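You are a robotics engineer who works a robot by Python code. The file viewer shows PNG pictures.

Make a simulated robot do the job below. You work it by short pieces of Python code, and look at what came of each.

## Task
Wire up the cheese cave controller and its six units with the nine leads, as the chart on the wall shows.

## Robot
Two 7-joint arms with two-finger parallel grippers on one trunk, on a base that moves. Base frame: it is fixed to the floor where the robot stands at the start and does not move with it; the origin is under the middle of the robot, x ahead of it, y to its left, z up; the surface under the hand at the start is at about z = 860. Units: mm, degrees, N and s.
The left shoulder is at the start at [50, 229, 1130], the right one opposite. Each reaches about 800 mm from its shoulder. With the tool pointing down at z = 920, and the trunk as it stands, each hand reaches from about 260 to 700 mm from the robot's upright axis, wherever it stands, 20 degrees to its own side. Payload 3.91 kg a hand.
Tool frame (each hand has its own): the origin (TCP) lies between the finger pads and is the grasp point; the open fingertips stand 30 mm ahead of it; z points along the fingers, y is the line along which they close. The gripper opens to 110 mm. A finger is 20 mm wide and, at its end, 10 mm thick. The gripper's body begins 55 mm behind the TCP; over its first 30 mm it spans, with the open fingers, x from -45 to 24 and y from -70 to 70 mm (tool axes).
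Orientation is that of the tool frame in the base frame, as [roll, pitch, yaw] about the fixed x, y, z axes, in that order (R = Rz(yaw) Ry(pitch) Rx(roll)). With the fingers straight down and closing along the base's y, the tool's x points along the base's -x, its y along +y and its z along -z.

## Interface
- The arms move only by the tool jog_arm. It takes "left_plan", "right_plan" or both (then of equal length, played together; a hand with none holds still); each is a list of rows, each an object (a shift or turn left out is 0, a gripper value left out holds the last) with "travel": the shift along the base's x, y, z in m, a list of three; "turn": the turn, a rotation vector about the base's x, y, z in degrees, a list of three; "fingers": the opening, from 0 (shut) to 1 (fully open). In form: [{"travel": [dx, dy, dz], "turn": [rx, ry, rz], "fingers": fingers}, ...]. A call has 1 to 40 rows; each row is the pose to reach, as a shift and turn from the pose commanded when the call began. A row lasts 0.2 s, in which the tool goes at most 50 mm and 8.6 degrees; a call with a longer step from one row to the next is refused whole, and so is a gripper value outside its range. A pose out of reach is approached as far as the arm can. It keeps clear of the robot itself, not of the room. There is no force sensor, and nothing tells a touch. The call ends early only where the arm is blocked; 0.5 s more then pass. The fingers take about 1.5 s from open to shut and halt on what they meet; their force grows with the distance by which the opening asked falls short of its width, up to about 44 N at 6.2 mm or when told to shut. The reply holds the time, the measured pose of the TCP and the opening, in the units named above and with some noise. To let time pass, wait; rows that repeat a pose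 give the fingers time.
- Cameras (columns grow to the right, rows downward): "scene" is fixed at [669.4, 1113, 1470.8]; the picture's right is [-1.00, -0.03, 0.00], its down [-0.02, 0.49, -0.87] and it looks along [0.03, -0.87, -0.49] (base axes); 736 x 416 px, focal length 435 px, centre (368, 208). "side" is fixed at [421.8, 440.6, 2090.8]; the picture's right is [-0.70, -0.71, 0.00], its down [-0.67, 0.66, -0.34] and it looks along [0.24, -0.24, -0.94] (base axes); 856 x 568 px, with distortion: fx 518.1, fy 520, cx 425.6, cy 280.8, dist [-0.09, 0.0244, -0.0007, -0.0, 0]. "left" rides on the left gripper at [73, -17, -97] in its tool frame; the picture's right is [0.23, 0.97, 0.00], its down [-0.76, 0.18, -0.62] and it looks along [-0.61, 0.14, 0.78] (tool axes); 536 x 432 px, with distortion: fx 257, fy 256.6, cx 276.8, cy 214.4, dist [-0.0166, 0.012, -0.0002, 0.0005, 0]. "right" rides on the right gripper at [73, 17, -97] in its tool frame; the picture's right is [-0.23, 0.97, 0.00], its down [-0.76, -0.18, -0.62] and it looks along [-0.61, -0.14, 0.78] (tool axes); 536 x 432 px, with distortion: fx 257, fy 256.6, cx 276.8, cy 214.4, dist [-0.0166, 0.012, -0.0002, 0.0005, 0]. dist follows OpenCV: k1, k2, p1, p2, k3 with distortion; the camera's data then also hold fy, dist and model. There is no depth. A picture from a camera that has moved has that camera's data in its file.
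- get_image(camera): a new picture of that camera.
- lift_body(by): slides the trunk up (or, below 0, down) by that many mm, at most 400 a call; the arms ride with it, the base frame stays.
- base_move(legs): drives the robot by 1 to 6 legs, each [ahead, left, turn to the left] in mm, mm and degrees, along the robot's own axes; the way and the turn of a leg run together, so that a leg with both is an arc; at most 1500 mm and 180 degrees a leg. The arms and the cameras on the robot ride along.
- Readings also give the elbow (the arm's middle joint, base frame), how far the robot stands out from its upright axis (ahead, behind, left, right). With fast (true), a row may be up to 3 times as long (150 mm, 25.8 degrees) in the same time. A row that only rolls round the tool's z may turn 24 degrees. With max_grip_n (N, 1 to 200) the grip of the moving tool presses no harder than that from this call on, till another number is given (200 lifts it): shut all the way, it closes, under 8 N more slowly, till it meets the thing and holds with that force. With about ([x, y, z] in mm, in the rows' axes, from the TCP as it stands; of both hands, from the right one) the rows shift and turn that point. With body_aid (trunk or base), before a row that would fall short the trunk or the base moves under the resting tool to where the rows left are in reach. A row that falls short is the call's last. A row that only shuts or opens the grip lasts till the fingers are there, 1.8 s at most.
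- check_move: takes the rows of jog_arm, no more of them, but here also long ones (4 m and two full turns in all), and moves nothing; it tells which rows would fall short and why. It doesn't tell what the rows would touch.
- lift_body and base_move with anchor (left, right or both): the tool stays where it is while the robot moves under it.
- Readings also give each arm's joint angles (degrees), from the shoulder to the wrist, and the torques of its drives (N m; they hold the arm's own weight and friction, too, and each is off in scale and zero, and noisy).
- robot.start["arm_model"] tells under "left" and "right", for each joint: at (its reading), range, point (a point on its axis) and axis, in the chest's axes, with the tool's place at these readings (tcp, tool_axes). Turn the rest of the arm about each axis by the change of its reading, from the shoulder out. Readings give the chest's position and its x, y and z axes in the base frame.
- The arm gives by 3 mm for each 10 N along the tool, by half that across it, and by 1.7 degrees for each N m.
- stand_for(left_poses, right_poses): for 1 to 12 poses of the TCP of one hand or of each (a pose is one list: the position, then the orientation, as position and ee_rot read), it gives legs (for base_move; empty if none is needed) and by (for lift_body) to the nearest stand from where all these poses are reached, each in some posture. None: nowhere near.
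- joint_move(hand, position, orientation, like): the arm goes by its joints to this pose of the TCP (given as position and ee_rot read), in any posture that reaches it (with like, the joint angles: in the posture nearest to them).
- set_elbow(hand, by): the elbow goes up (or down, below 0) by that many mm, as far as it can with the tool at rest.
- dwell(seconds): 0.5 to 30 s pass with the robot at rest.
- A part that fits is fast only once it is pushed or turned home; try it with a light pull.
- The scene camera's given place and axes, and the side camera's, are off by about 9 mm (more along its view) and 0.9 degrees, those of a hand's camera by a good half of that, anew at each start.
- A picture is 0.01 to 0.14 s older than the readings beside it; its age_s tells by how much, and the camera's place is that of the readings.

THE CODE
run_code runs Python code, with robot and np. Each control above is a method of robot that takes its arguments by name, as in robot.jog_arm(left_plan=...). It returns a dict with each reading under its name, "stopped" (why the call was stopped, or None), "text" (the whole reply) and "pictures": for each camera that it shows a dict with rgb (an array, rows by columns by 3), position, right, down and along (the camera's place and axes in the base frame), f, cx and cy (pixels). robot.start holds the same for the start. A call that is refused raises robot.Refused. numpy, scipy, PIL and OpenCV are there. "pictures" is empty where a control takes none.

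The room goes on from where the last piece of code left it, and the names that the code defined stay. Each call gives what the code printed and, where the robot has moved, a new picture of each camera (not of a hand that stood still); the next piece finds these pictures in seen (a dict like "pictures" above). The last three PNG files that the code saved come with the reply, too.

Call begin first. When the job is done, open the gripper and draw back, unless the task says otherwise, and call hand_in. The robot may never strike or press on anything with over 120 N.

Request:
begin()

```text
The code runs in /workdir/runs/start0.
t: 0.0
left_position: [355.7, 275.6, 1184.2]
left_ee_rot: [180.0, 0.0, 179.9]
left_opening: 110.0
left_joint angles: [-13.3, 131.5, 39.7, 107.3, -45.3, 94.8, -141.0]
left_joint torques: [7.54, 5.93, 5.03, -3.69, 0.03, 0.02, 0.0]
left_elbow: [114.3, 452.4, 1335.7]
right_position: [407.3, -89.1, 1261.5]
right_ee_rot: [-179.9, 0.0, -180.0]
right_opening: 110.2
right_joint angles: [129.6, 21.7, -86.2, 77.6, -55.6, 114.0, -115.3]
right_joint torques: [7.74, 0.52, 3.8, -2.41, 0.05, 0.0, -0.01]
right_elbow: [276.6, -326.6, 1319.0]
trunk travel left (down, up): [-350.0, 153.0]
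robot x, y, heading: [1.2, 1.9, -0.2]
stands out: [452.0, 295.0, 528.0, 389.0]
chest position: [0.4, 0.7, 1130.1]
chest axes: [[1.0, 0.0, 0.0], [0.0, 1.0, 0.0], [0.0, 0.0, 1.0]]
at 0 s; pictures: scene, right, left, side
```

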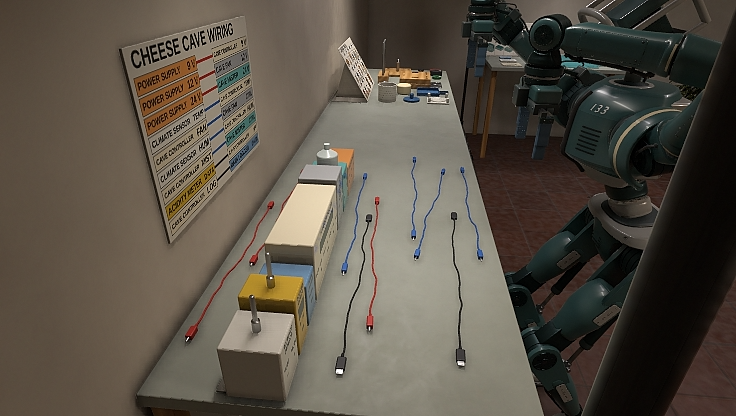

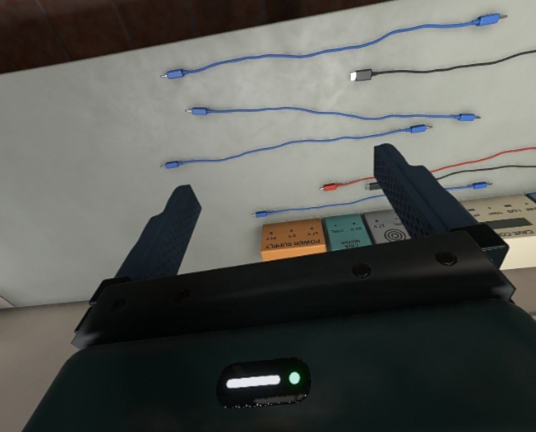

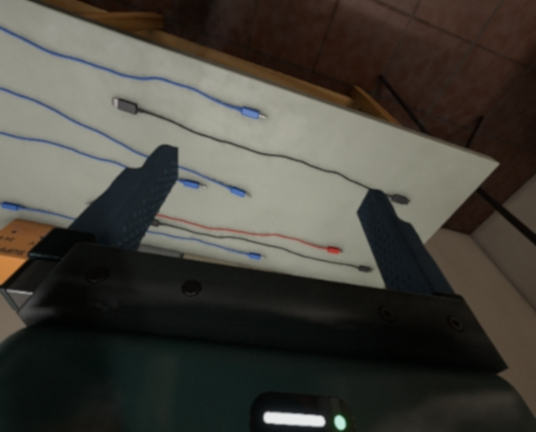

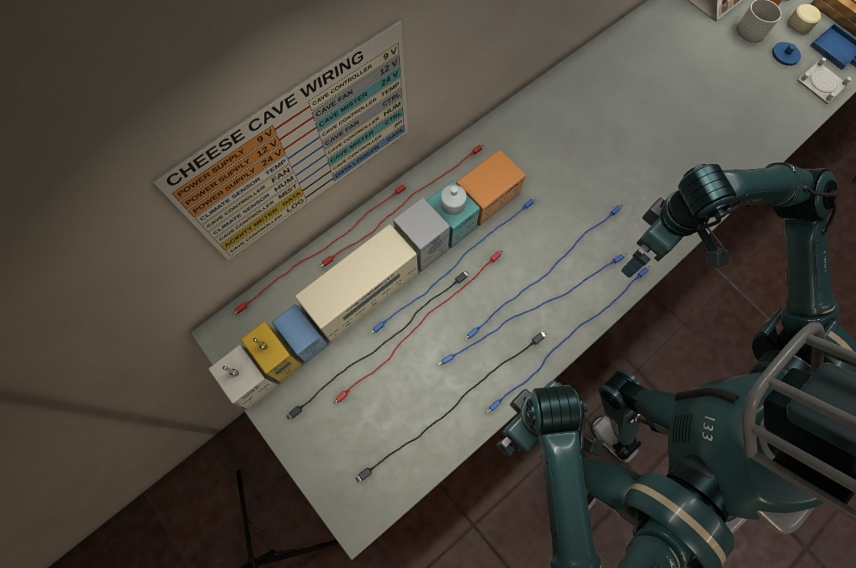

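```python
import time, json
from PIL import Image
import cv2
print(robot.start.keys())
for k,v in robot.start.items():
    if k not in('pictures','text'): print(k, v)
for c,p in robot.start['pictures'].items():
    print(c, {k:(v if k!='rgb' else v.shape) for k,v in p.items()})
def crop(p, box, s, name):
    im=Image.fromarray(p['rgb'] if isinstance(p,dict) else p).crop(box)
    im=im.resize((int(im.width*s),int(im.height*s)),Image.LANCZOS); im.save(name); return im
P=robot.start['pictures']
crop(P['side'],(140,10,440,270),4,'a.png')
crop(P['scene'],(110,10,280,250),5,'b.png')
crop(P['side'],(190,130,680,500),2.5,'c.png')
print([m for m in dir(robot) if not m.startswith('_')])
```

```text
dict_keys(['stopped', 'text', 't', 'left_position', 'left_ee_rot', 'left_opening', 'left_joint angles', 'left_joint torques', 'left_elbow', 'right_position', 'right_ee_rot', 'right_opening', 'right_joint angles', 'right_joint torques', 'right_elbow', 'trunk travel left (down, up)', 'robot x, y, heading', 'stands out', 'chest position', 'chest axes', 'pictures', 'arm_model'])
stopped None
t 0.0
left_position [355.7, 275.6, 1184.2]
left_ee_rot [180.0, 0.0, 179.9]
left_opening 110.0
left_joint angles [-13.3, 131.5, 39.7, 107.3, -45.3, 94.8, -141.0]
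left_joint torques [7.54, 5.93, 5.03, -3.69, 0.03, 0.02, 0.0]
left_elbow [114.3, 452.4, 1335.7]
right_position [407.3, -89.1, 1261.5]
right_ee_rot [-179.9, 0.0, -180.0]
right_opening 110.2
right_joint angles [129.6, 21.7, -86.2, 77.6, -55.6, 114.0, -115.3]
right_joint torques [7.74, 0.52, 3.8, -2.41, 0.05, 0.0, -0.01]
right_elbow [276.6, -326.6, 1319.0]
trunk travel left (down, up) [-350.0, 153.0]
robot x, y, heading [1.2, 1.9, -0.2]
stands out [452.0, 295.0, 528.0, 389.0]
chest position [0.4, 0.7, 1130.1]
chest axes [[1.0, 0.0, 0.0], [0.0, 1.0, 0.0], [0.0, 0.0, 1.0]]
arm_model {'left': {'at': [-13.34, 131.5, 39.72, 107.35, -45.27, 94.75, -140.98], 'range': [[-66.0, 170.0], [-23.0, 147.0], [-147.0, 147.0], [2.0, 144.0], [-164.0, 164.0], [-115.0, 115.0], [-172.0, 172.0]], 'point': [[50.0, 164.6, 0.0], [50.0, 229.0, 0.0], [64.2, 298.7, 60.0], [114.6, 452.7, 205.6], [196.9, 404.2, 227.6], [354.9, 276.2, 244.5], [354.9, 276.2, 189.5]], 'axis': [[0.0, -1.0, 0.0], [0.973, 0.0, -0.2308], [-0.1529, -0.7489, -0.6448], [0.4889, 0.5097, -0.708], [-0.7742, 0.6275, -0.0829], [0.6297, 0.7769, 0.0], [0.0, 0.0, 1.0]], 'slides': [False, False, False, False, False, False, False], 'tcp': [354.9, 276.2, 54.5], 'tool_axes': [[-1.0, 0.0001, 0.0], [0.0001, 1.0, 0.0], [0.0, 0.0, -1.0]]}, 'right': {'at': [129.57, 21.73, -86.17, 77.57, -55.58, 114.04, -115.32], 'range': [[-66.0, 170.0], [-23.0, 147.0], [-147.0, 147.0], [2.0, 144.0], [-164.0, 164.0], [-115.0, 115.0], [-172.0, 172.0]], 'point': [[50.0, -164.6, 0.0], [50.0, -229.0, 0.0], [116.6, -263.4, 55.0], [276.8, -325.2, 189.2], [327.3, -257.2, 238.6], [407.0, -88.8, 321.7], [407.0, -88.8, 266.7]], 'axis': [[0.0, -1.0, 0.0], [0.637, 0.0, -0.7709], [0.7161, -0.3702, 0.5917], [-0.6546, -0.062, 0.7534], [0.3907, 0.8255, 0.4074], [-0.9039, 0.4278,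 0.0], [0.0, 0.0001, -1.0]], 'slides': [False, False, False, False, False, False, False], 'tcp': [407.0, -88.8, 131.7], 'tool_axes': [[-1.0, 0.0002, 0.0], [0.0002, 1.0, 0.0001], [0.0, 0.0001, -1.0]]}}
scene {'position': array([ 669.4, 1113. , 1470.8]), 'right': array([-0.9995, -0.0329,  0.    ]), 'down': array([-0.016 ,  0.486 , -0.8738]), 'along': array([ 0.0288, -0.8733, -0.4863]), 'f': 434.6, 'cx': 368.0, 'cy': 208.0, 'age_s': 0.12, 'rgb': (416, 736, 3)}
right {'position': array([ 333. ,  -71.7, 1358.5]), 'right': array([2.283e-01, 9.736e-01, 4.000e-04]), 'down': array([ 0.7624, -0.1789,  0.622 ]), 'along': array([ 0.6056, -0.1417, -0.7831]), 'f': 257.0, 'cx': 276.8, 'cy': 214.4, 'fy': 256.6, 'dist': array([-0.0166,  0.012 , -0.0002,  0.0005,  0.    ]), 'model': 'radial', 'age_s': 0.113, 'rgb': (432, 536, 3)}
left {'position': array([ 282.2,  259.9, 1282.9]), 'right': array([-2.268e-01,  9.740e-01, -9.000e-04]), 'down': array([0.7617, 0.1779, 0.623 ]), 'along': array([ 0.6069,  0.1406, -0.7822]), 'f': 257.0, 'cx': 276.8, 'cy': 214.4, 'fy': 256.6, 'dist': array([-0.0166,  0.012 , -0.0002,  0.0005,  0.    ]), 'model': 'radial', 'age_s': 0.122, 'rgb': (432, 536, 3)}
side {'position': array([ 421.8,  440.6, 2090.8]), 'right': array([-0.7029, -0.7113,  0.    ]), 'down': array([-0.6691,  0.6612, -0.3393]), 'along': array([ 0.2413, -0.2385, -0.9407]), 'f': 518.1, 'cx': 425.6, 'cy': 280.8, 'fy': 520.0, 'dist': array([-0.09  ,  0.0244, -0.0007, -0.    ,  0.    ]), 'model': 'radial', 'age_s': 0.111, 'rgb': (568, 856, 3)}
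['Refused', 'start']
at 0 s; pictures: a.png, b.png, c.png
```

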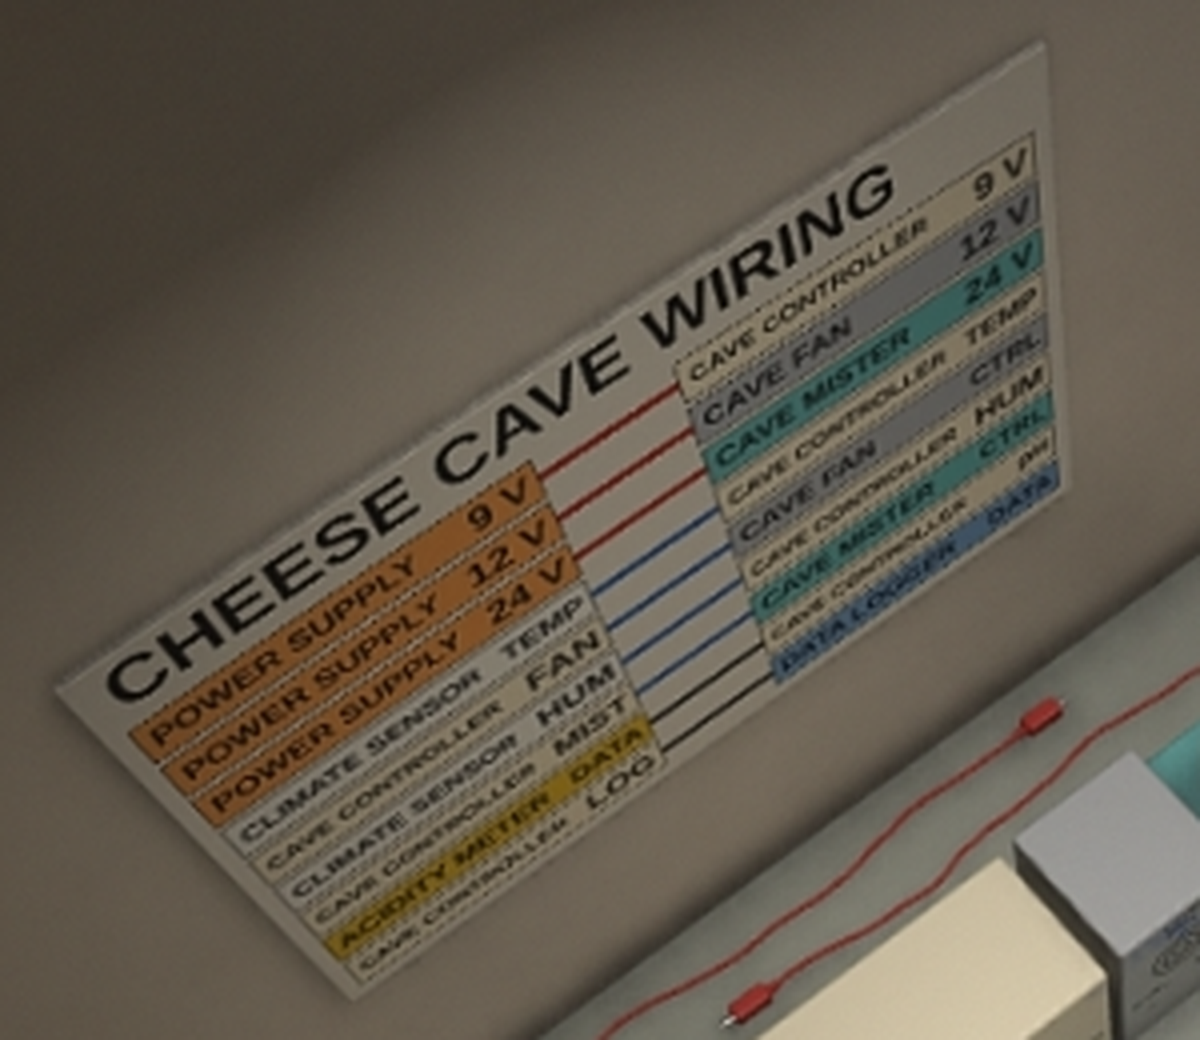

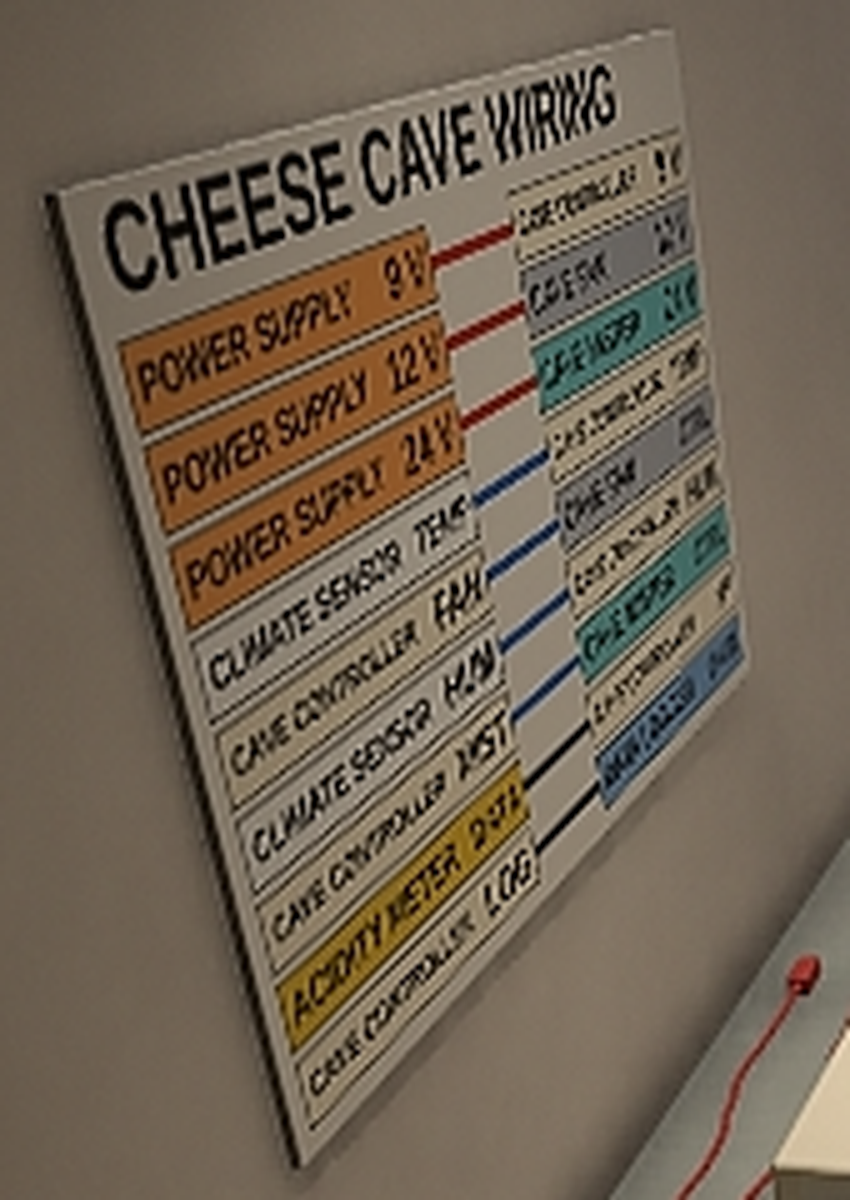

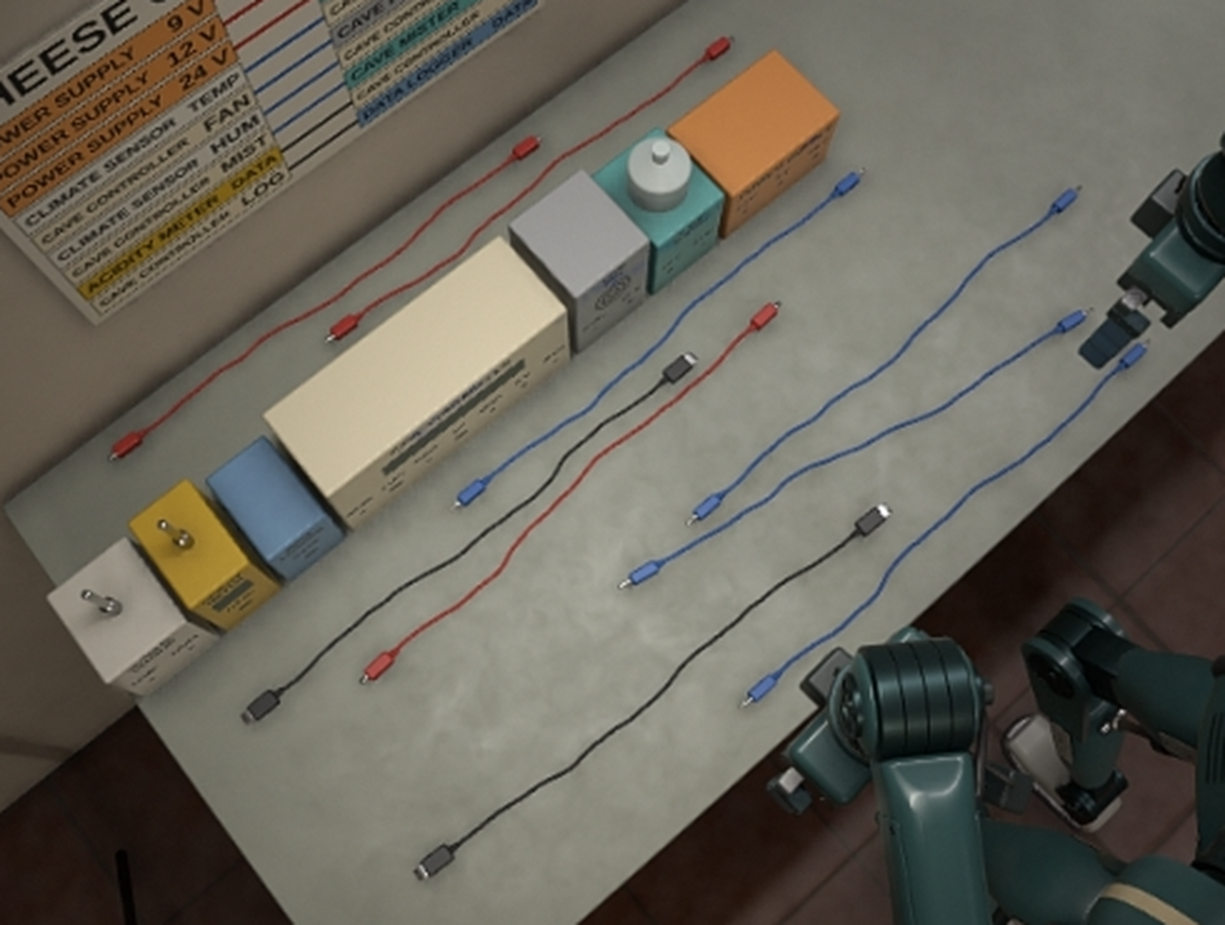

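```python
from scipy.spatial.transform import Rotation as Rot
from scipy.optimize import least_squares
np.set_printoptions(precision=2, suppress=True, linewidth=160)
def KD(p):
    K=np.array([[p['f'],0,p['cx']],[0,p.get('fy',p['f']),p['cy']],[0,0,1.]])
    return K, np.array(p.get('dist',np.zeros(5)),float)
def camR(p):
    M=np.array([p['right'],p['down'],p['along']],float).T
    U,_,Vt=np.linalg.svd(M); return U@Vt
def ray(p,u,v):
    K,D=KD(p)
    x=cv2.undistortPointsIter(np.array([[[u,v]]],float),K,D,None,None,(3,50,1e-9))[0,0]
    d=camR(p)@np.array([x[0],x[1],1.]); return np.array(p['position'],float), d/np.linalg.norm(d)
def onplane(p,u,v,ax=2,val=860):
    o,d=ray(p,u,v); return o+d*(val-o[ax])/d[ax]
def proj(p,X):
    X=np.atleast_2d(np.array(X,float)); K,D=KD(p)
    Xc=(X-p['position'])@camR(p)
    return cv2.projectPoints(Xc,np.zeros(3),np.zeros(3),K,D)[0].reshape(-1,2)
def tri(obs):
    A=np.zeros((3,3));b=np.zeros(3)
    for p,u,v in obs:
        o,d=ray(p,u,v); M=np.eye(3)-np.outer(d,d); A+=M;b+=M@o
    return np.linalg.solve(A,b)
S=P['side']
pl={'r1a':(401,189),'r1b':(240,308),'r2a':(477,149),'r2b':(327,261),'b1a':(529,203),'b1b':(378,327),'k1a':(462,277),'k1b':(295,412),'r3a':(495,257),'r3b':(341,396),'b2a':(615,211),'b2b':(473,333),'b3a':(618,258),'b3b':(447,359),'k2a':(538,338),'k2b':(364,474),'b4a':(642,273),'b4b':(494,406)}
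for k,(u,v) in pl.items(): print(k,onplane(S,u,v,2,866))
for n,(u,v) in {'tbl corner near':(352,558),'tbl corner far':(192,333),'wall edge':(640,5),'front edge':(850,122),'PS front R':(521,193),'PS front L':(480,224),'fan front L':(421,271),'ctrl front L':(331,340),'clim front L':(246,408)}.items(): print(n,onplane(S,u,v,2,860))
# orthophoto
def ortho(p,x0,x1,y0,y1,z,s):
    ys=np.arange(y1,y0,-1/s); xs=np.arange(x1,x0,-1/s)
    Y,X=np.meshgrid(ys,xs)
    uv=proj(p,np.c_[X.ravel(),Y.ravel(),np.full(X.size,z)]).reshape(X.shape+(2,)).astype(np.float32)
    return cv2.remap(p['rgb'],uv[...,0],uv[...,1],cv2.INTER_CUBIC)
o=ortho(S,200,1100,-400,800,863,1.2); Image.fromarray(o).save('a.png')
```

```text
r1a [968.7   -6.77 866.  ]
r1b [1010.29  510.09  866.  ]
r2a [ 911.87 -244.98  866.  ]
r2b [951.31 271.72 866.  ]
b1a [ 698.38 -221.1   866.  ]
b1b [732.71 296.54 866.  ]
k1a [678.72  57.68 866.  ]
k1b [719.52 573.86 866.  ]
r3a [657.02 -41.63 866.  ]
r3b [671.95 471.98 866.  ]
b2a [ 520.19 -369.77  866.  ]
b2b [559.51 142.59 866.  ]
b3a [ 430.62 -267.59  866.  ]
b3b [559.29 232.82 866.  ]
k2a [439.28  39.32 866.  ]
k2b [506.47 551.22 866.  ]
b4a [ 360.59 -279.74  866.  ]
b4b [404.53 233.83 866.  ]
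tbl corner near [396.84 689.51 860.  ]
tbl corner far [1047.36  637.62  860.  ]
wall edge [  923.96 -1042.36   860.  ]
front edge [  193.86 -1147.37   860.  ]
PS front R [ 735.04 -231.71  860.  ]
PS front L [749.53 -84.75 860.  ]
fan front L [764.54 118.32 860.  ]
ctrl front L [790.84 399.84 860.  ]
clim front L [809.06 652.69 860.  ]
at 0 s; pictures: a.png
```

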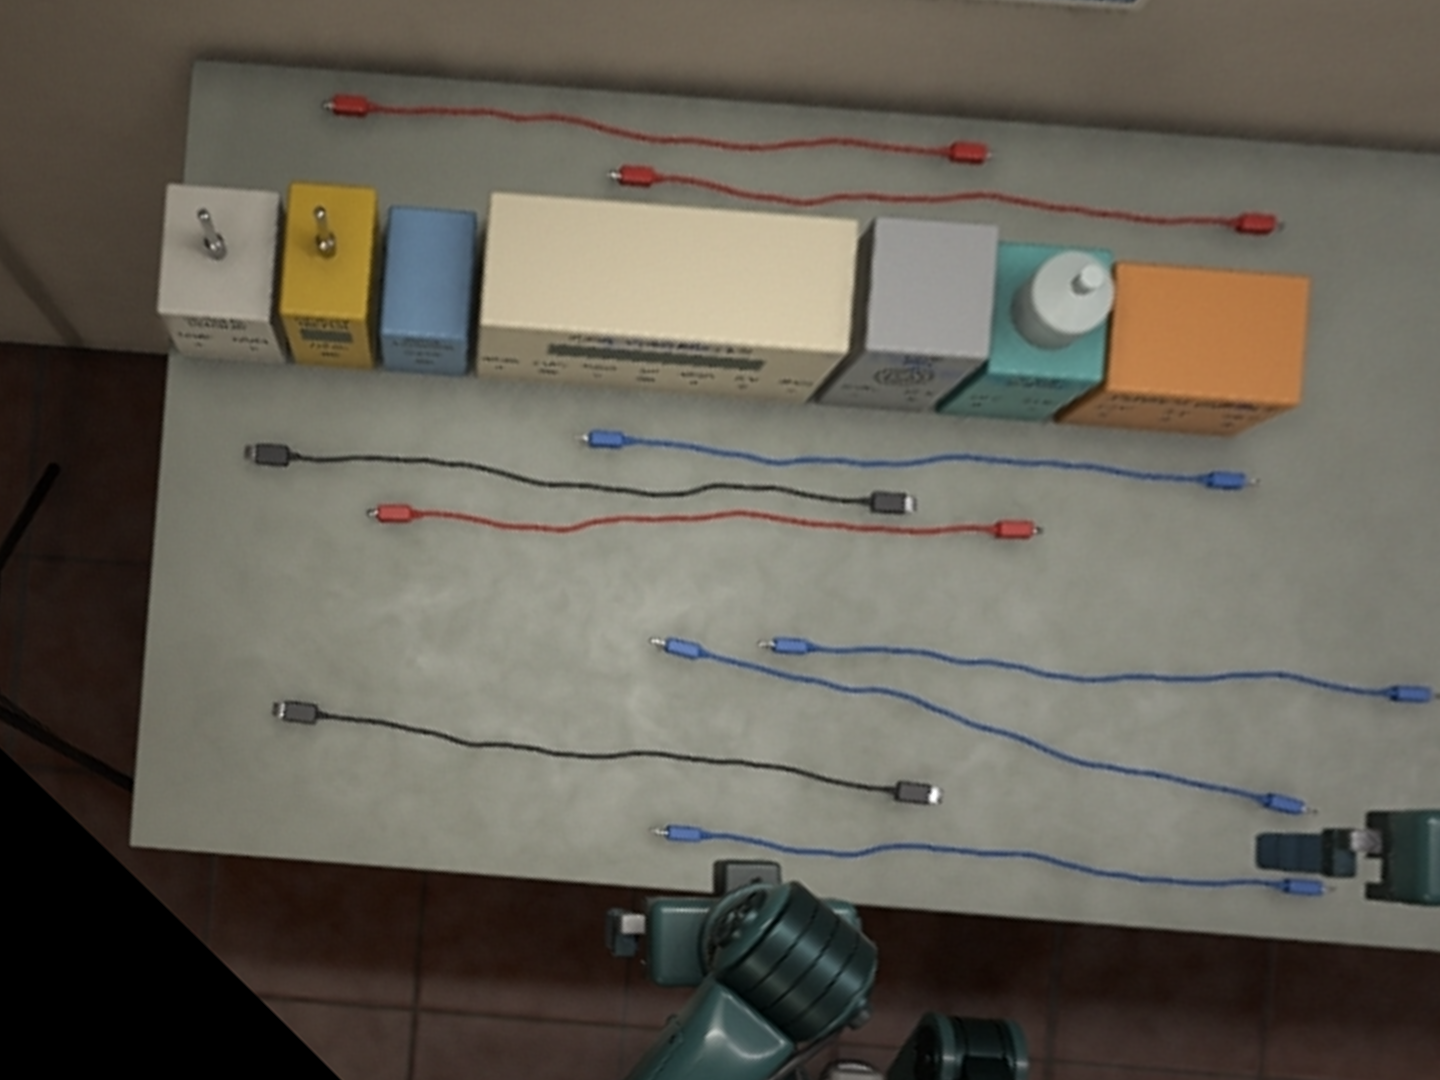

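```python
lib = r'''
import numpy as np, cv2, time, pickle
from PIL import Image, ImageDraw
from scipy.spatial.transform import Rotation as Rot
from scipy.optimize import least_squares
def Rz(a): return Rot.from_euler('z',a,degrees=True).as_matrix()
def Ry(a): return Rot.from_euler('y',a,degrees=True).as_matrix()
def Rx(a): return Rot.from_euler('x',a,degrees=True).as_matrix()
def rpy2R(e): return Rot.from_euler('xyz',e,degrees=True).as_matrix()
def R2rpy(R): return Rot.from_matrix(R).as_euler('xyz',degrees=True)
def rv(R): return np.degrees(Rot.from_matrix(R).as_rotvec())
def rv2R(v): return Rot.from_rotvec(np.radians(v)).as_matrix()
RD=np.diag([-1.,1,-1])
def ori(yaw,tilt,roll=0):
    # yaw: heading of the side away from the camera; tilt: fingers lean that way
    return Rz(yaw)@Rx(roll)@Ry(-tilt)@RD
def upd(r):
    global last
    if 'left_position' in r: last=r
    return r
def meas(h,r=None):
    r=r or last
    return np.array(r[h+'_position'],float), rpy2R(r[h+'_ee_rot'])
def sync(h=None):
    for k in ([h] if h else ['left','right']): cmd[k]=meas(k)
def mkrows(h,wps,step=40,astep=7):
    p0,R0=cmd[h]; pp,Rp=p0,R0; rows=[]
    for p,R in wps:
        p=pp if p is None else np.array(p,float); R=Rp if R is None else R
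        w=rv(R@Rp.T); n=int(max(1,np.ceil(np.linalg.norm(p-pp)/step),np.ceil(np.linalg.norm(w)/astep)))
        for i in range(1,n+1):
            rows.append((pp+(p-pp)*i/n, rv2R(w*i/n)@Rp))
        pp,Rp=p,R
    return rows
def torows(h,poses,f=None):
    p0,R0=cmd[h]; out=[]; prev=np.zeros(3)
    for p,R in poses:
        w=rv(R@R0.T); n=np.linalg.norm(w)
        if n>1e-6:
            alt=w-360*w/n
            if np.linalg.norm(alt-prev)<np.linalg.norm(w-prev): w=alt
        prev=w
        d={'travel':[float(x) for x in (p-p0)/1000],'turn':[float(x) for x in w]}
        if f is not None: d['fingers']=float(f)/110
        out.append(d)
    return out
def path(h,wps,f=None,step=40,astep=7,quiet=False,hold=0,**kw):
    poses=mkrows(h,wps,step,astep); poses+= [poses[-1]]*hold
    while poses:
        ch,poses=poses[:40],poses[40:]
        r=upd(robot.jog_arm(**{h+'_plan':torows(h,ch,f)},**kw))
        cmd[h]=ch[-1]
        if r['stopped']:
            print('STOPPED',r['stopped']); print(r['text'][:600]); sync(h); break
    p,R=meas(h); e=p-cmd[h][0]; ea=rv(R@cmd[h][1].T)
    if not quiet or np.linalg.norm(e)>3: print(h,'t',r['t'],'at',p.round(1),'err',e.round(1),ea.round(1),'open',r[h+'_opening'],'q',r[h+'_joint angles'])
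    return r
def go(h,p=None,R=None,**kw): return path(h,[(p,R)],**kw)
def rel(h,d,**kw): return go(h,cmd[h][0]+np.array(d,float),None,**kw)
def grip(h,f,**kw):
    r=upd(robot.jog_arm(**{h+'_plan':[{'fingers':float(f)/110}]},**kw)); print(h,'opening',r[h+'_opening'],r['stopped']); return r
def chk(h,wps):
    poses=mkrows(h,wps,150,25)
    r=robot.check_move(**{h+'_plan':torows(h,poses)}); print(r['text']); return r
def snap(c):
    r=robot.get_image(camera=c); upd(r)
    p=dict(r['pictures'][c])
    if c in cmd: p['cmd']=cmd[c]; p['meas']=meas(c); p['open']=last[c+'_opening']
    p['cam']=c; shots.append(p); p['id']=len(shots)-1
    return p
def show(p,name,box=None,s=2,marks=(),grid=0):
    a=p['rgb'] if isinstance(p,dict) else p
    if box is None: box=(0,0,a.shape[1],a.shape[0])
    box=tuple(int(round(b)) for b in box)
    im=Image.fromarray(a).crop(box); im=im.resize((int(im.width*s),int(im.height*s)),Image.BICUBIC)
    d=ImageDraw.Draw(im)
    T=lambda u,v:((u+.5-box[0])*s-.5,(v+.5-box[1])*s-.5)
    if grid:
        for u in range(-(-box[0]//grid)*grid,box[2],grid):
            x,_=T(u,0); d.line([x,0,x,8],fill=(255,255,0)); d.text((x+2,8),str(u),fill=(255,255,0))
        for v in range(-(-box[1]//grid)*grid,box[3],grid):
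            _,y=T(0,v); d.line([0,y,8,y],fill=(255,255,0)); d.text((10,y-5),str(v),fill=(255,255,0))
    for m in marks:
        x,y=T(m[0],m[1]); c=m[2] if len(m)>2 else (0,255,0)
        d.line([x-5,y,x+5,y],fill=c); d.line([x,y-5,x,y+5],fill=c)
    if name: im.save(name)
    return im
def tile(ims,name,cols=2):
    w=max(i.width for i in ims);h=max(i.height for i in ims); rows=-(-len(ims)//cols)
    o=Image.new('RGB',(w*cols,h*rows))
    for k,i in enumerate(ims): o.paste(i,((k%cols)*w,(k//cols)*h))
    o.save(name)
'''
exec(lib)
shots=[]; last=robot.start
cmd={h:(np.array(robot.start['arm_model'][h]['tcp'])+[0,0,1130.],RD.copy()) for h in ('left','right')}
t0=time.time()
a=snap('right'); print(time.time()-t0, [k for k in a]); 
r=robot.get_image(camera='right'); print(r['text'])
for i in range(4):
    a=snap('right'); print(a['position'],a['along'],a['meas'][0],last['right_ee_rot'],last['right_joint angles'],last['robot x, y, heading'])
show(a,'a.png',s=2.4)
show(P['scene'],'b.png',(430,0,736,416),3)
```

```text
1.3974804878234863 ['position', 'right', 'down', 'along', 'f', 'cx', 'cy', 'fy', 'dist', 'model', 'age_s', 'rgb', 'cmd', 'meas', 'open', 'cam', 'id']
taken
[ 333.   -71.7 1358.5] [ 0.61 -0.14 -0.78] [ 407.3  -89.1 1261.5] [-179.9, 0.0, -180.0] [129.6, 21.7, -86.2, 77.6, -55.6, 114.0, -115.3] [1.2, 1.9, -0.2]
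[ 333.   -71.7 1358.5] [ 0.61 -0.14 -0.78] [ 407.3  -89.1 1261.5] [-179.9, 0.0, -180.0] [129.6, 21.7, -86.2, 77.6, -55.6, 114.0, -115.3] [1.2, 1.9, -0.2]
[ 333.   -71.7 1358.5] [ 0.61 -0.14 -0.78] [ 407.3  -89.1 1261.5] [-179.9, 0.0, -180.0] [129.6, 21.7, -86.2, 77.6, -55.6, 114.0, -115.3] [1.2, 1.9, -0.2]
[ 333.   -71.7 1358.5] [ 0.61 -0.14 -0.78] [ 407.3  -89.1 1261.5] [-179.9, 0.0, -180.0] [129.6, 21.7, -86.2, 77.6, -55.6, 114.0, -115.3] [1.2, 1.9, -0.2]
at 0 s; pictures: a.png, b.png
```

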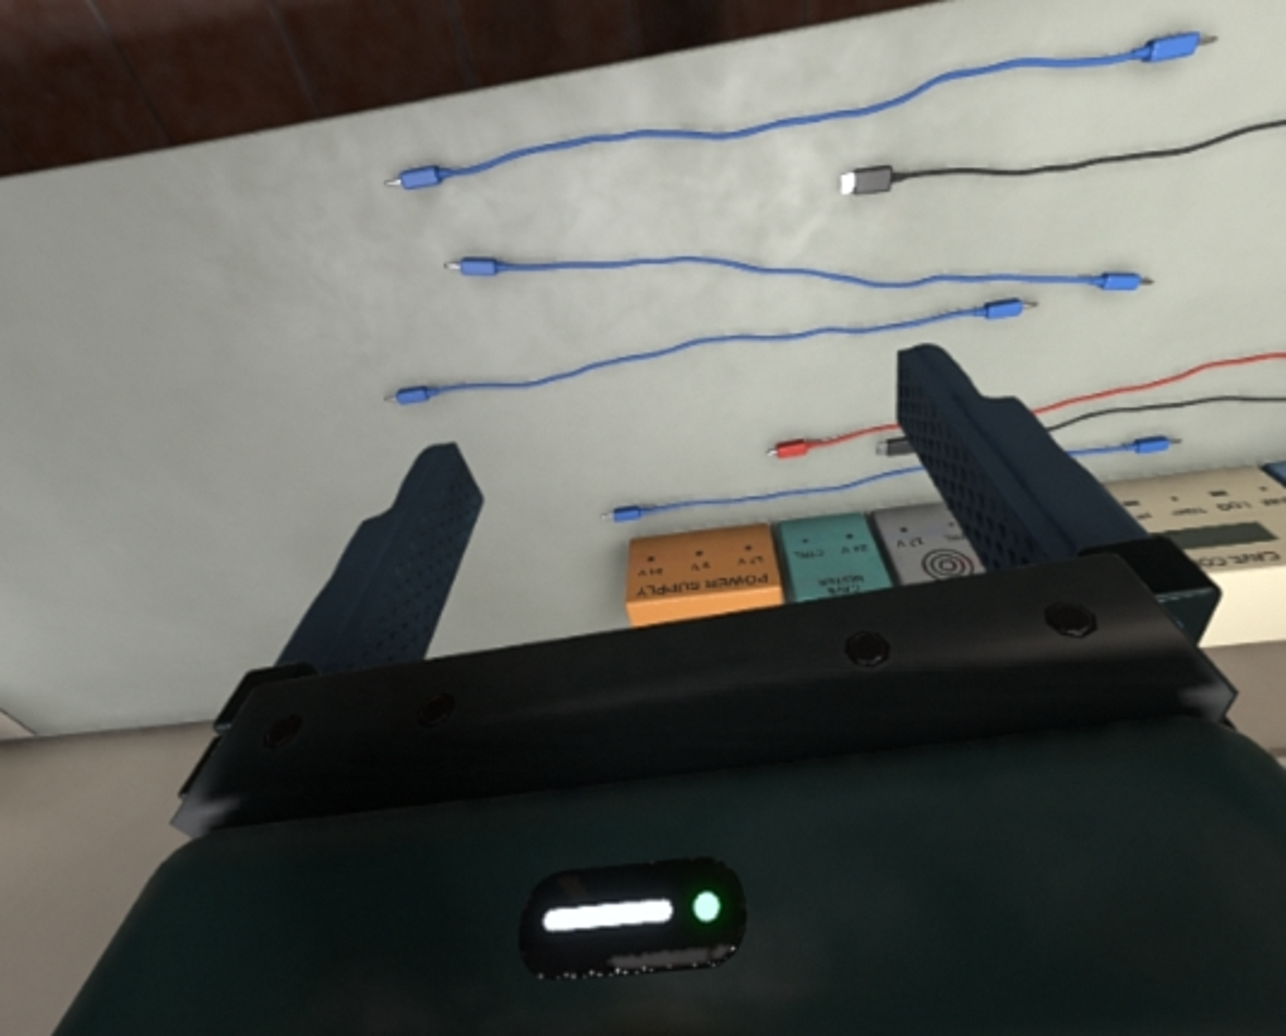

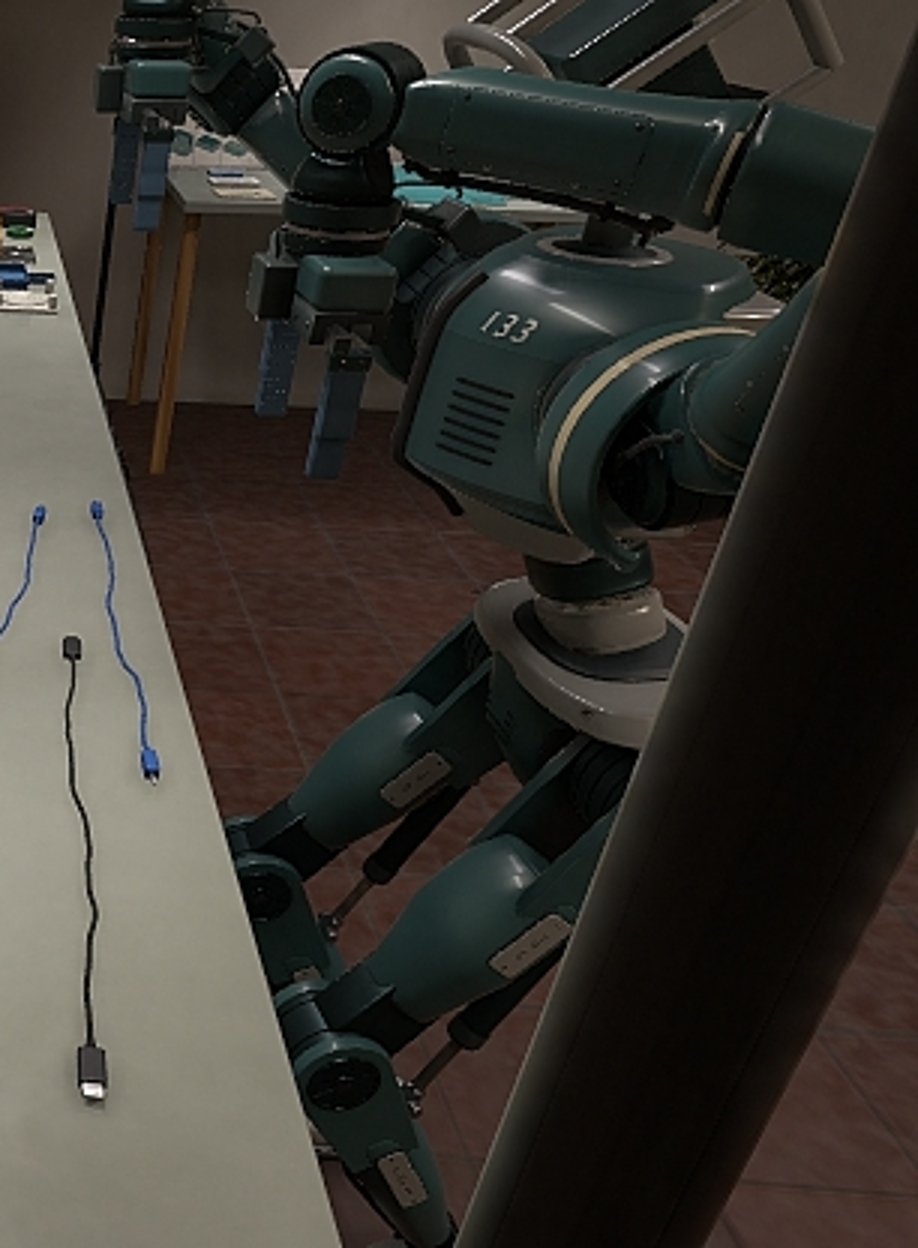

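```python
YAW=-4.5; O=np.array([756.,0,0])
def W(u,v,z): return O+Rz(YAW)@np.array([u,v,z],float)
def T(p): return (np.array(p,float)-O)@Rz(YAW)
chk('right',[(W(-200,-150,1050),ori(YAW,20)),(W(-130,-150,950),ori(YAW,30))])
r=path('right',[(W(-200,-150,1050),ori(YAW,20)),(W(-130,-150,950),ori(YAW,30))])
print(r['text'])
a=snap('right'); show(a['rgb'][::-1,::-1].copy(),'a.png',s=2.4)
```

```text
every row is in reach
right t 2.7 at [ 614.8 -139.4  950. ] err [ 0.2 -0.1  0. ] [-0.  -0.2 -0.2] open 110.2 q [103.2, 26.7, -113.1, 83.9, -105.0, 60.7, -111.1]
t: 2.7
left_position: [355.6, 275.5, 1184.3]
left_ee_rot: [180.0, 0.0, 179.9]
left_opening: 110.0
left_joint angles: [-13.4, 131.4, 39.7, 107.5, -45.3, 94.6, -140.9]
left_joint torques: [7.33, 6.41, 4.96, -3.31, 0.04, -0.01, 0.03]
left_elbow: [114.3, 452.4, 1335.7]
right_position: [614.8, -139.4, 950.0]
right_ee_rot: [180.0, 30.2, 175.3]
right_opening: 110.2
right_joint angles: [103.2, 26.7, -113.1, 83.9, -105.0, 60.7, -111.1]
right_joint torques: [10.54, 0.39, 4.95, -1.28, -0.5, -0.18, 0.03]
right_elbow: [329.1, -350.0, 1186.6]
right joints allow a turn about the tool's z of: [320.0, -60.0]
trunk travel left (down, up): [-350.0, 153.0]
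robot x, y, heading: [1.2, 1.9, -0.2]
stands out: [643.0, 295.0, 528.0, 424.0]
chest position: [-0.9, 0.6, 1131.1]
chest axes: [[1.0, 0.0, 0.0001], [0.0, 1.0, 0.0], [-0.0001, 0.0, 1.0]]
at 3 s; pictures: scene, right, side, a.png
```

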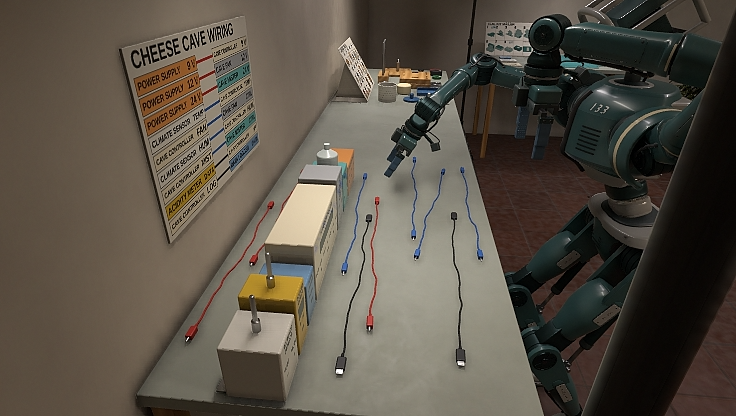

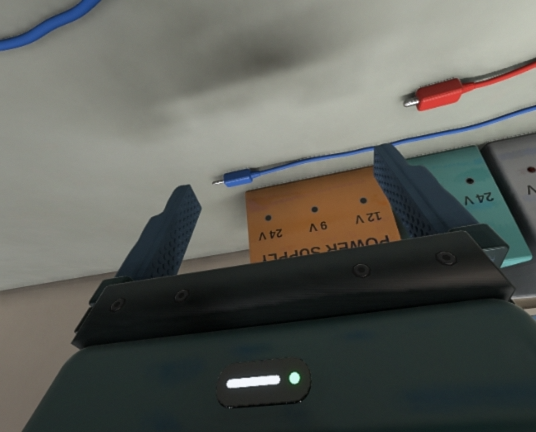

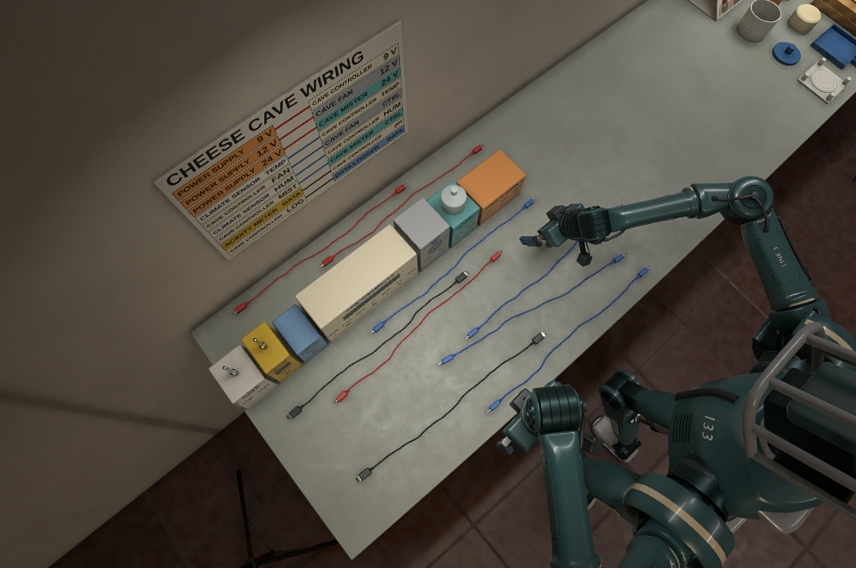

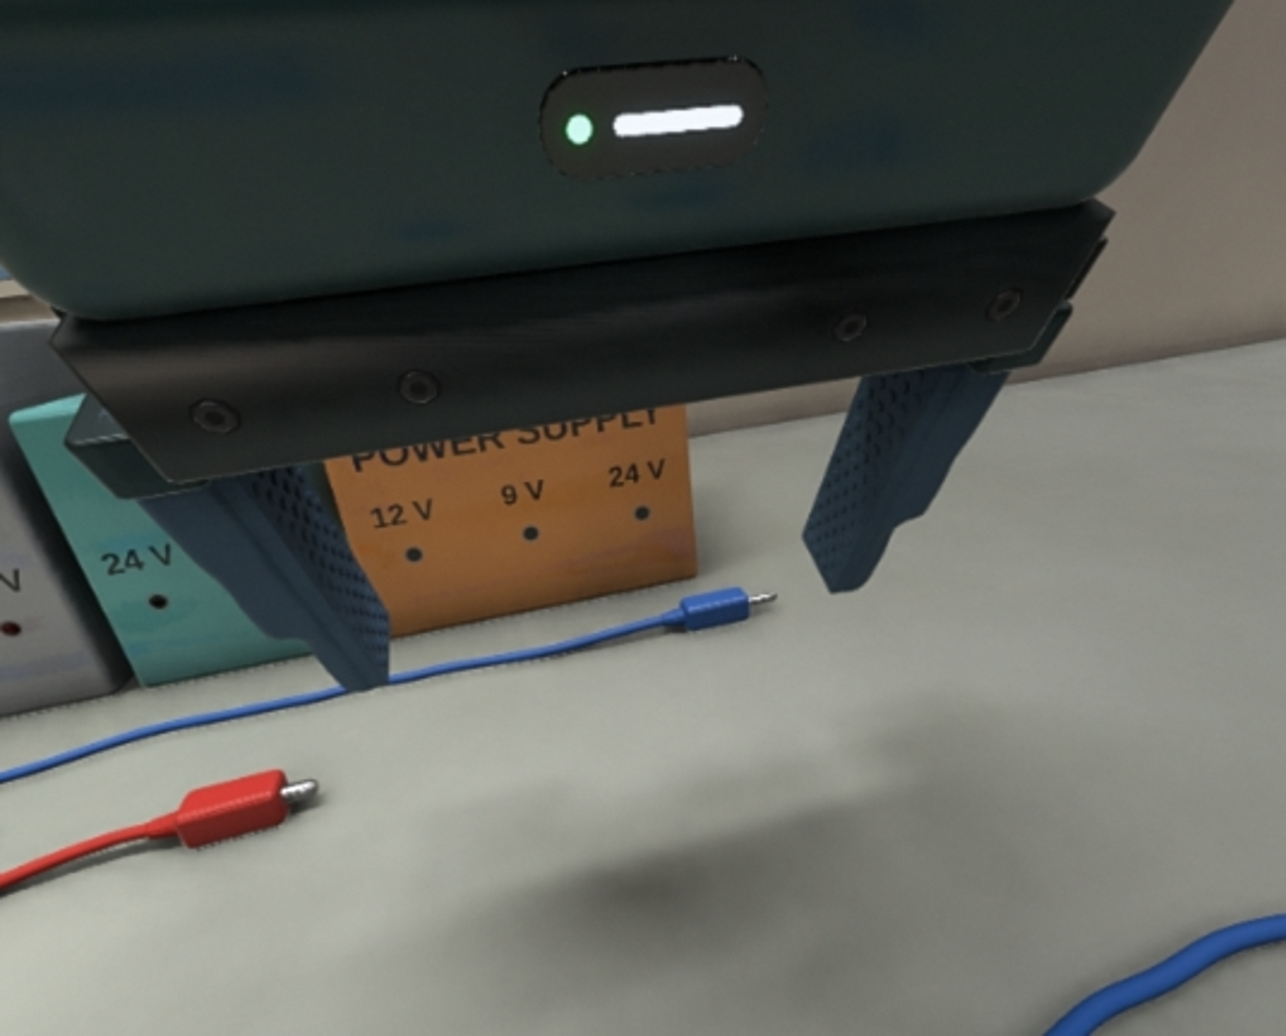

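```python
survR=[a]
def up(p,s=1.2): return Image.fromarray(p['rgb'][::-1,::-1].copy()).resize((int(536*s),int(432*s)),Image.BICUBIC)
views=[(-70,-160,925,0,30,0),(-100,-190,935,25,30,0),(-100,-110,935,-25,30,0),(-100,-130,990,0,5,0),(-100,-100,960,0,20,18),(-100,-100,960,0,20,-18),(-70,-40,925,0,30,0),(-70,50,925,0,30,0),(-90,60,935,25,30,0),(-130,130,940,15,30,0)]
for u,v,z,yw,ti,ro in views:
    r=go('right',W(u,v,z),ori(YAW+yw,ti,ro))
    if r['stopped']: break
    survR.append(snap('right'))
tile([up(p) for p in survR[1:7]],'a.png',3); tile([up(p) for p in survR[7:]],'b.png',2)
```

```text
right t 3.6 at [ 674.3 -154.4  925.5] err [ 0.6 -0.4  0.5] [ 0.1 -0.  -0.2] open 110.2 q [96.8, 21.0, -111.5, 64.6, -100.9, 56.3, -124.2]
right t 4.8 at [ 640.8 -181.5  935.6] err [-0.6  0.1  0.6] [ 0.  -0.3  0.1] open 110.2 q [97.2, 34.7, -107.9, 76.9, -93.8, 50.0, -154.5]
right t 6.7 at [ 647.3 -101.8  934.3] err [-0.4  0.  -0.7] [-0.2 -0.  -0.2] open 110.2 q [99.7, 8.9, -114.2, 61.7, -101.5, 71.3, -93.0]
right t 8.4 at [ 646.  -122.   989.7] err [-0.1 -0.2 -0.3] [-0.1  0.   0.1] open 110.2 q [98.8, 6.8, -101.3, 36.0, -79.3, 87.1, -147.2]
right t 9.6 at [647.6 -90.4 961. ] err [-0.9  1.4  1. ] [ 0.  -0.1 -0.2] open 110.2 q [95.3, 22.1, -98.8, 64.9, -86.1, 59.3, -129.1]
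right t 11.2 at [648.1 -93.  960.7] err [-0.4 -1.2  0.7] [0.2 0.1 0.2] open 110.2 q [99.7, 2.0, -111.7, 48.3, -95.1, 80.8, -131.7]
right t 12.3 at [681.7 -33.9 926.1] err [-1.4  0.5  1.1] [-0.  -0.  -0.1] open 110.2 q [94.0, 1.4, -108.6, 47.3, -99.7, 60.8, -122.8]
right t 13.4 at [688.3  39.7 925.2] err [ -1.8 -15.6   0.2] [-0.1  0.   0. ] open 110.2 q [87.2, -23.4, -103.5, 7.4, -97.2, 62.0, -139.4]
right t 14.7 at [668.1  51.9 935.4] err [ -2.9 -15.    0.4] [-0.1 -0.4  0.3] open 110.2 q [92.8, -5.3, -103.9, 41.5, -92.5, 55.9, -149.6]
right t 15.7 at [634.9 123.5 941.3] err [ -1.7 -16.3   1.3] [ 0.  -0.1  0.1] open 110.2 q [93.6, -18.5, -106.3, 33.9, -95.2, 61.3, -132.9]
at 16 s; pictures: scene, right, side, a.png, b.png
```

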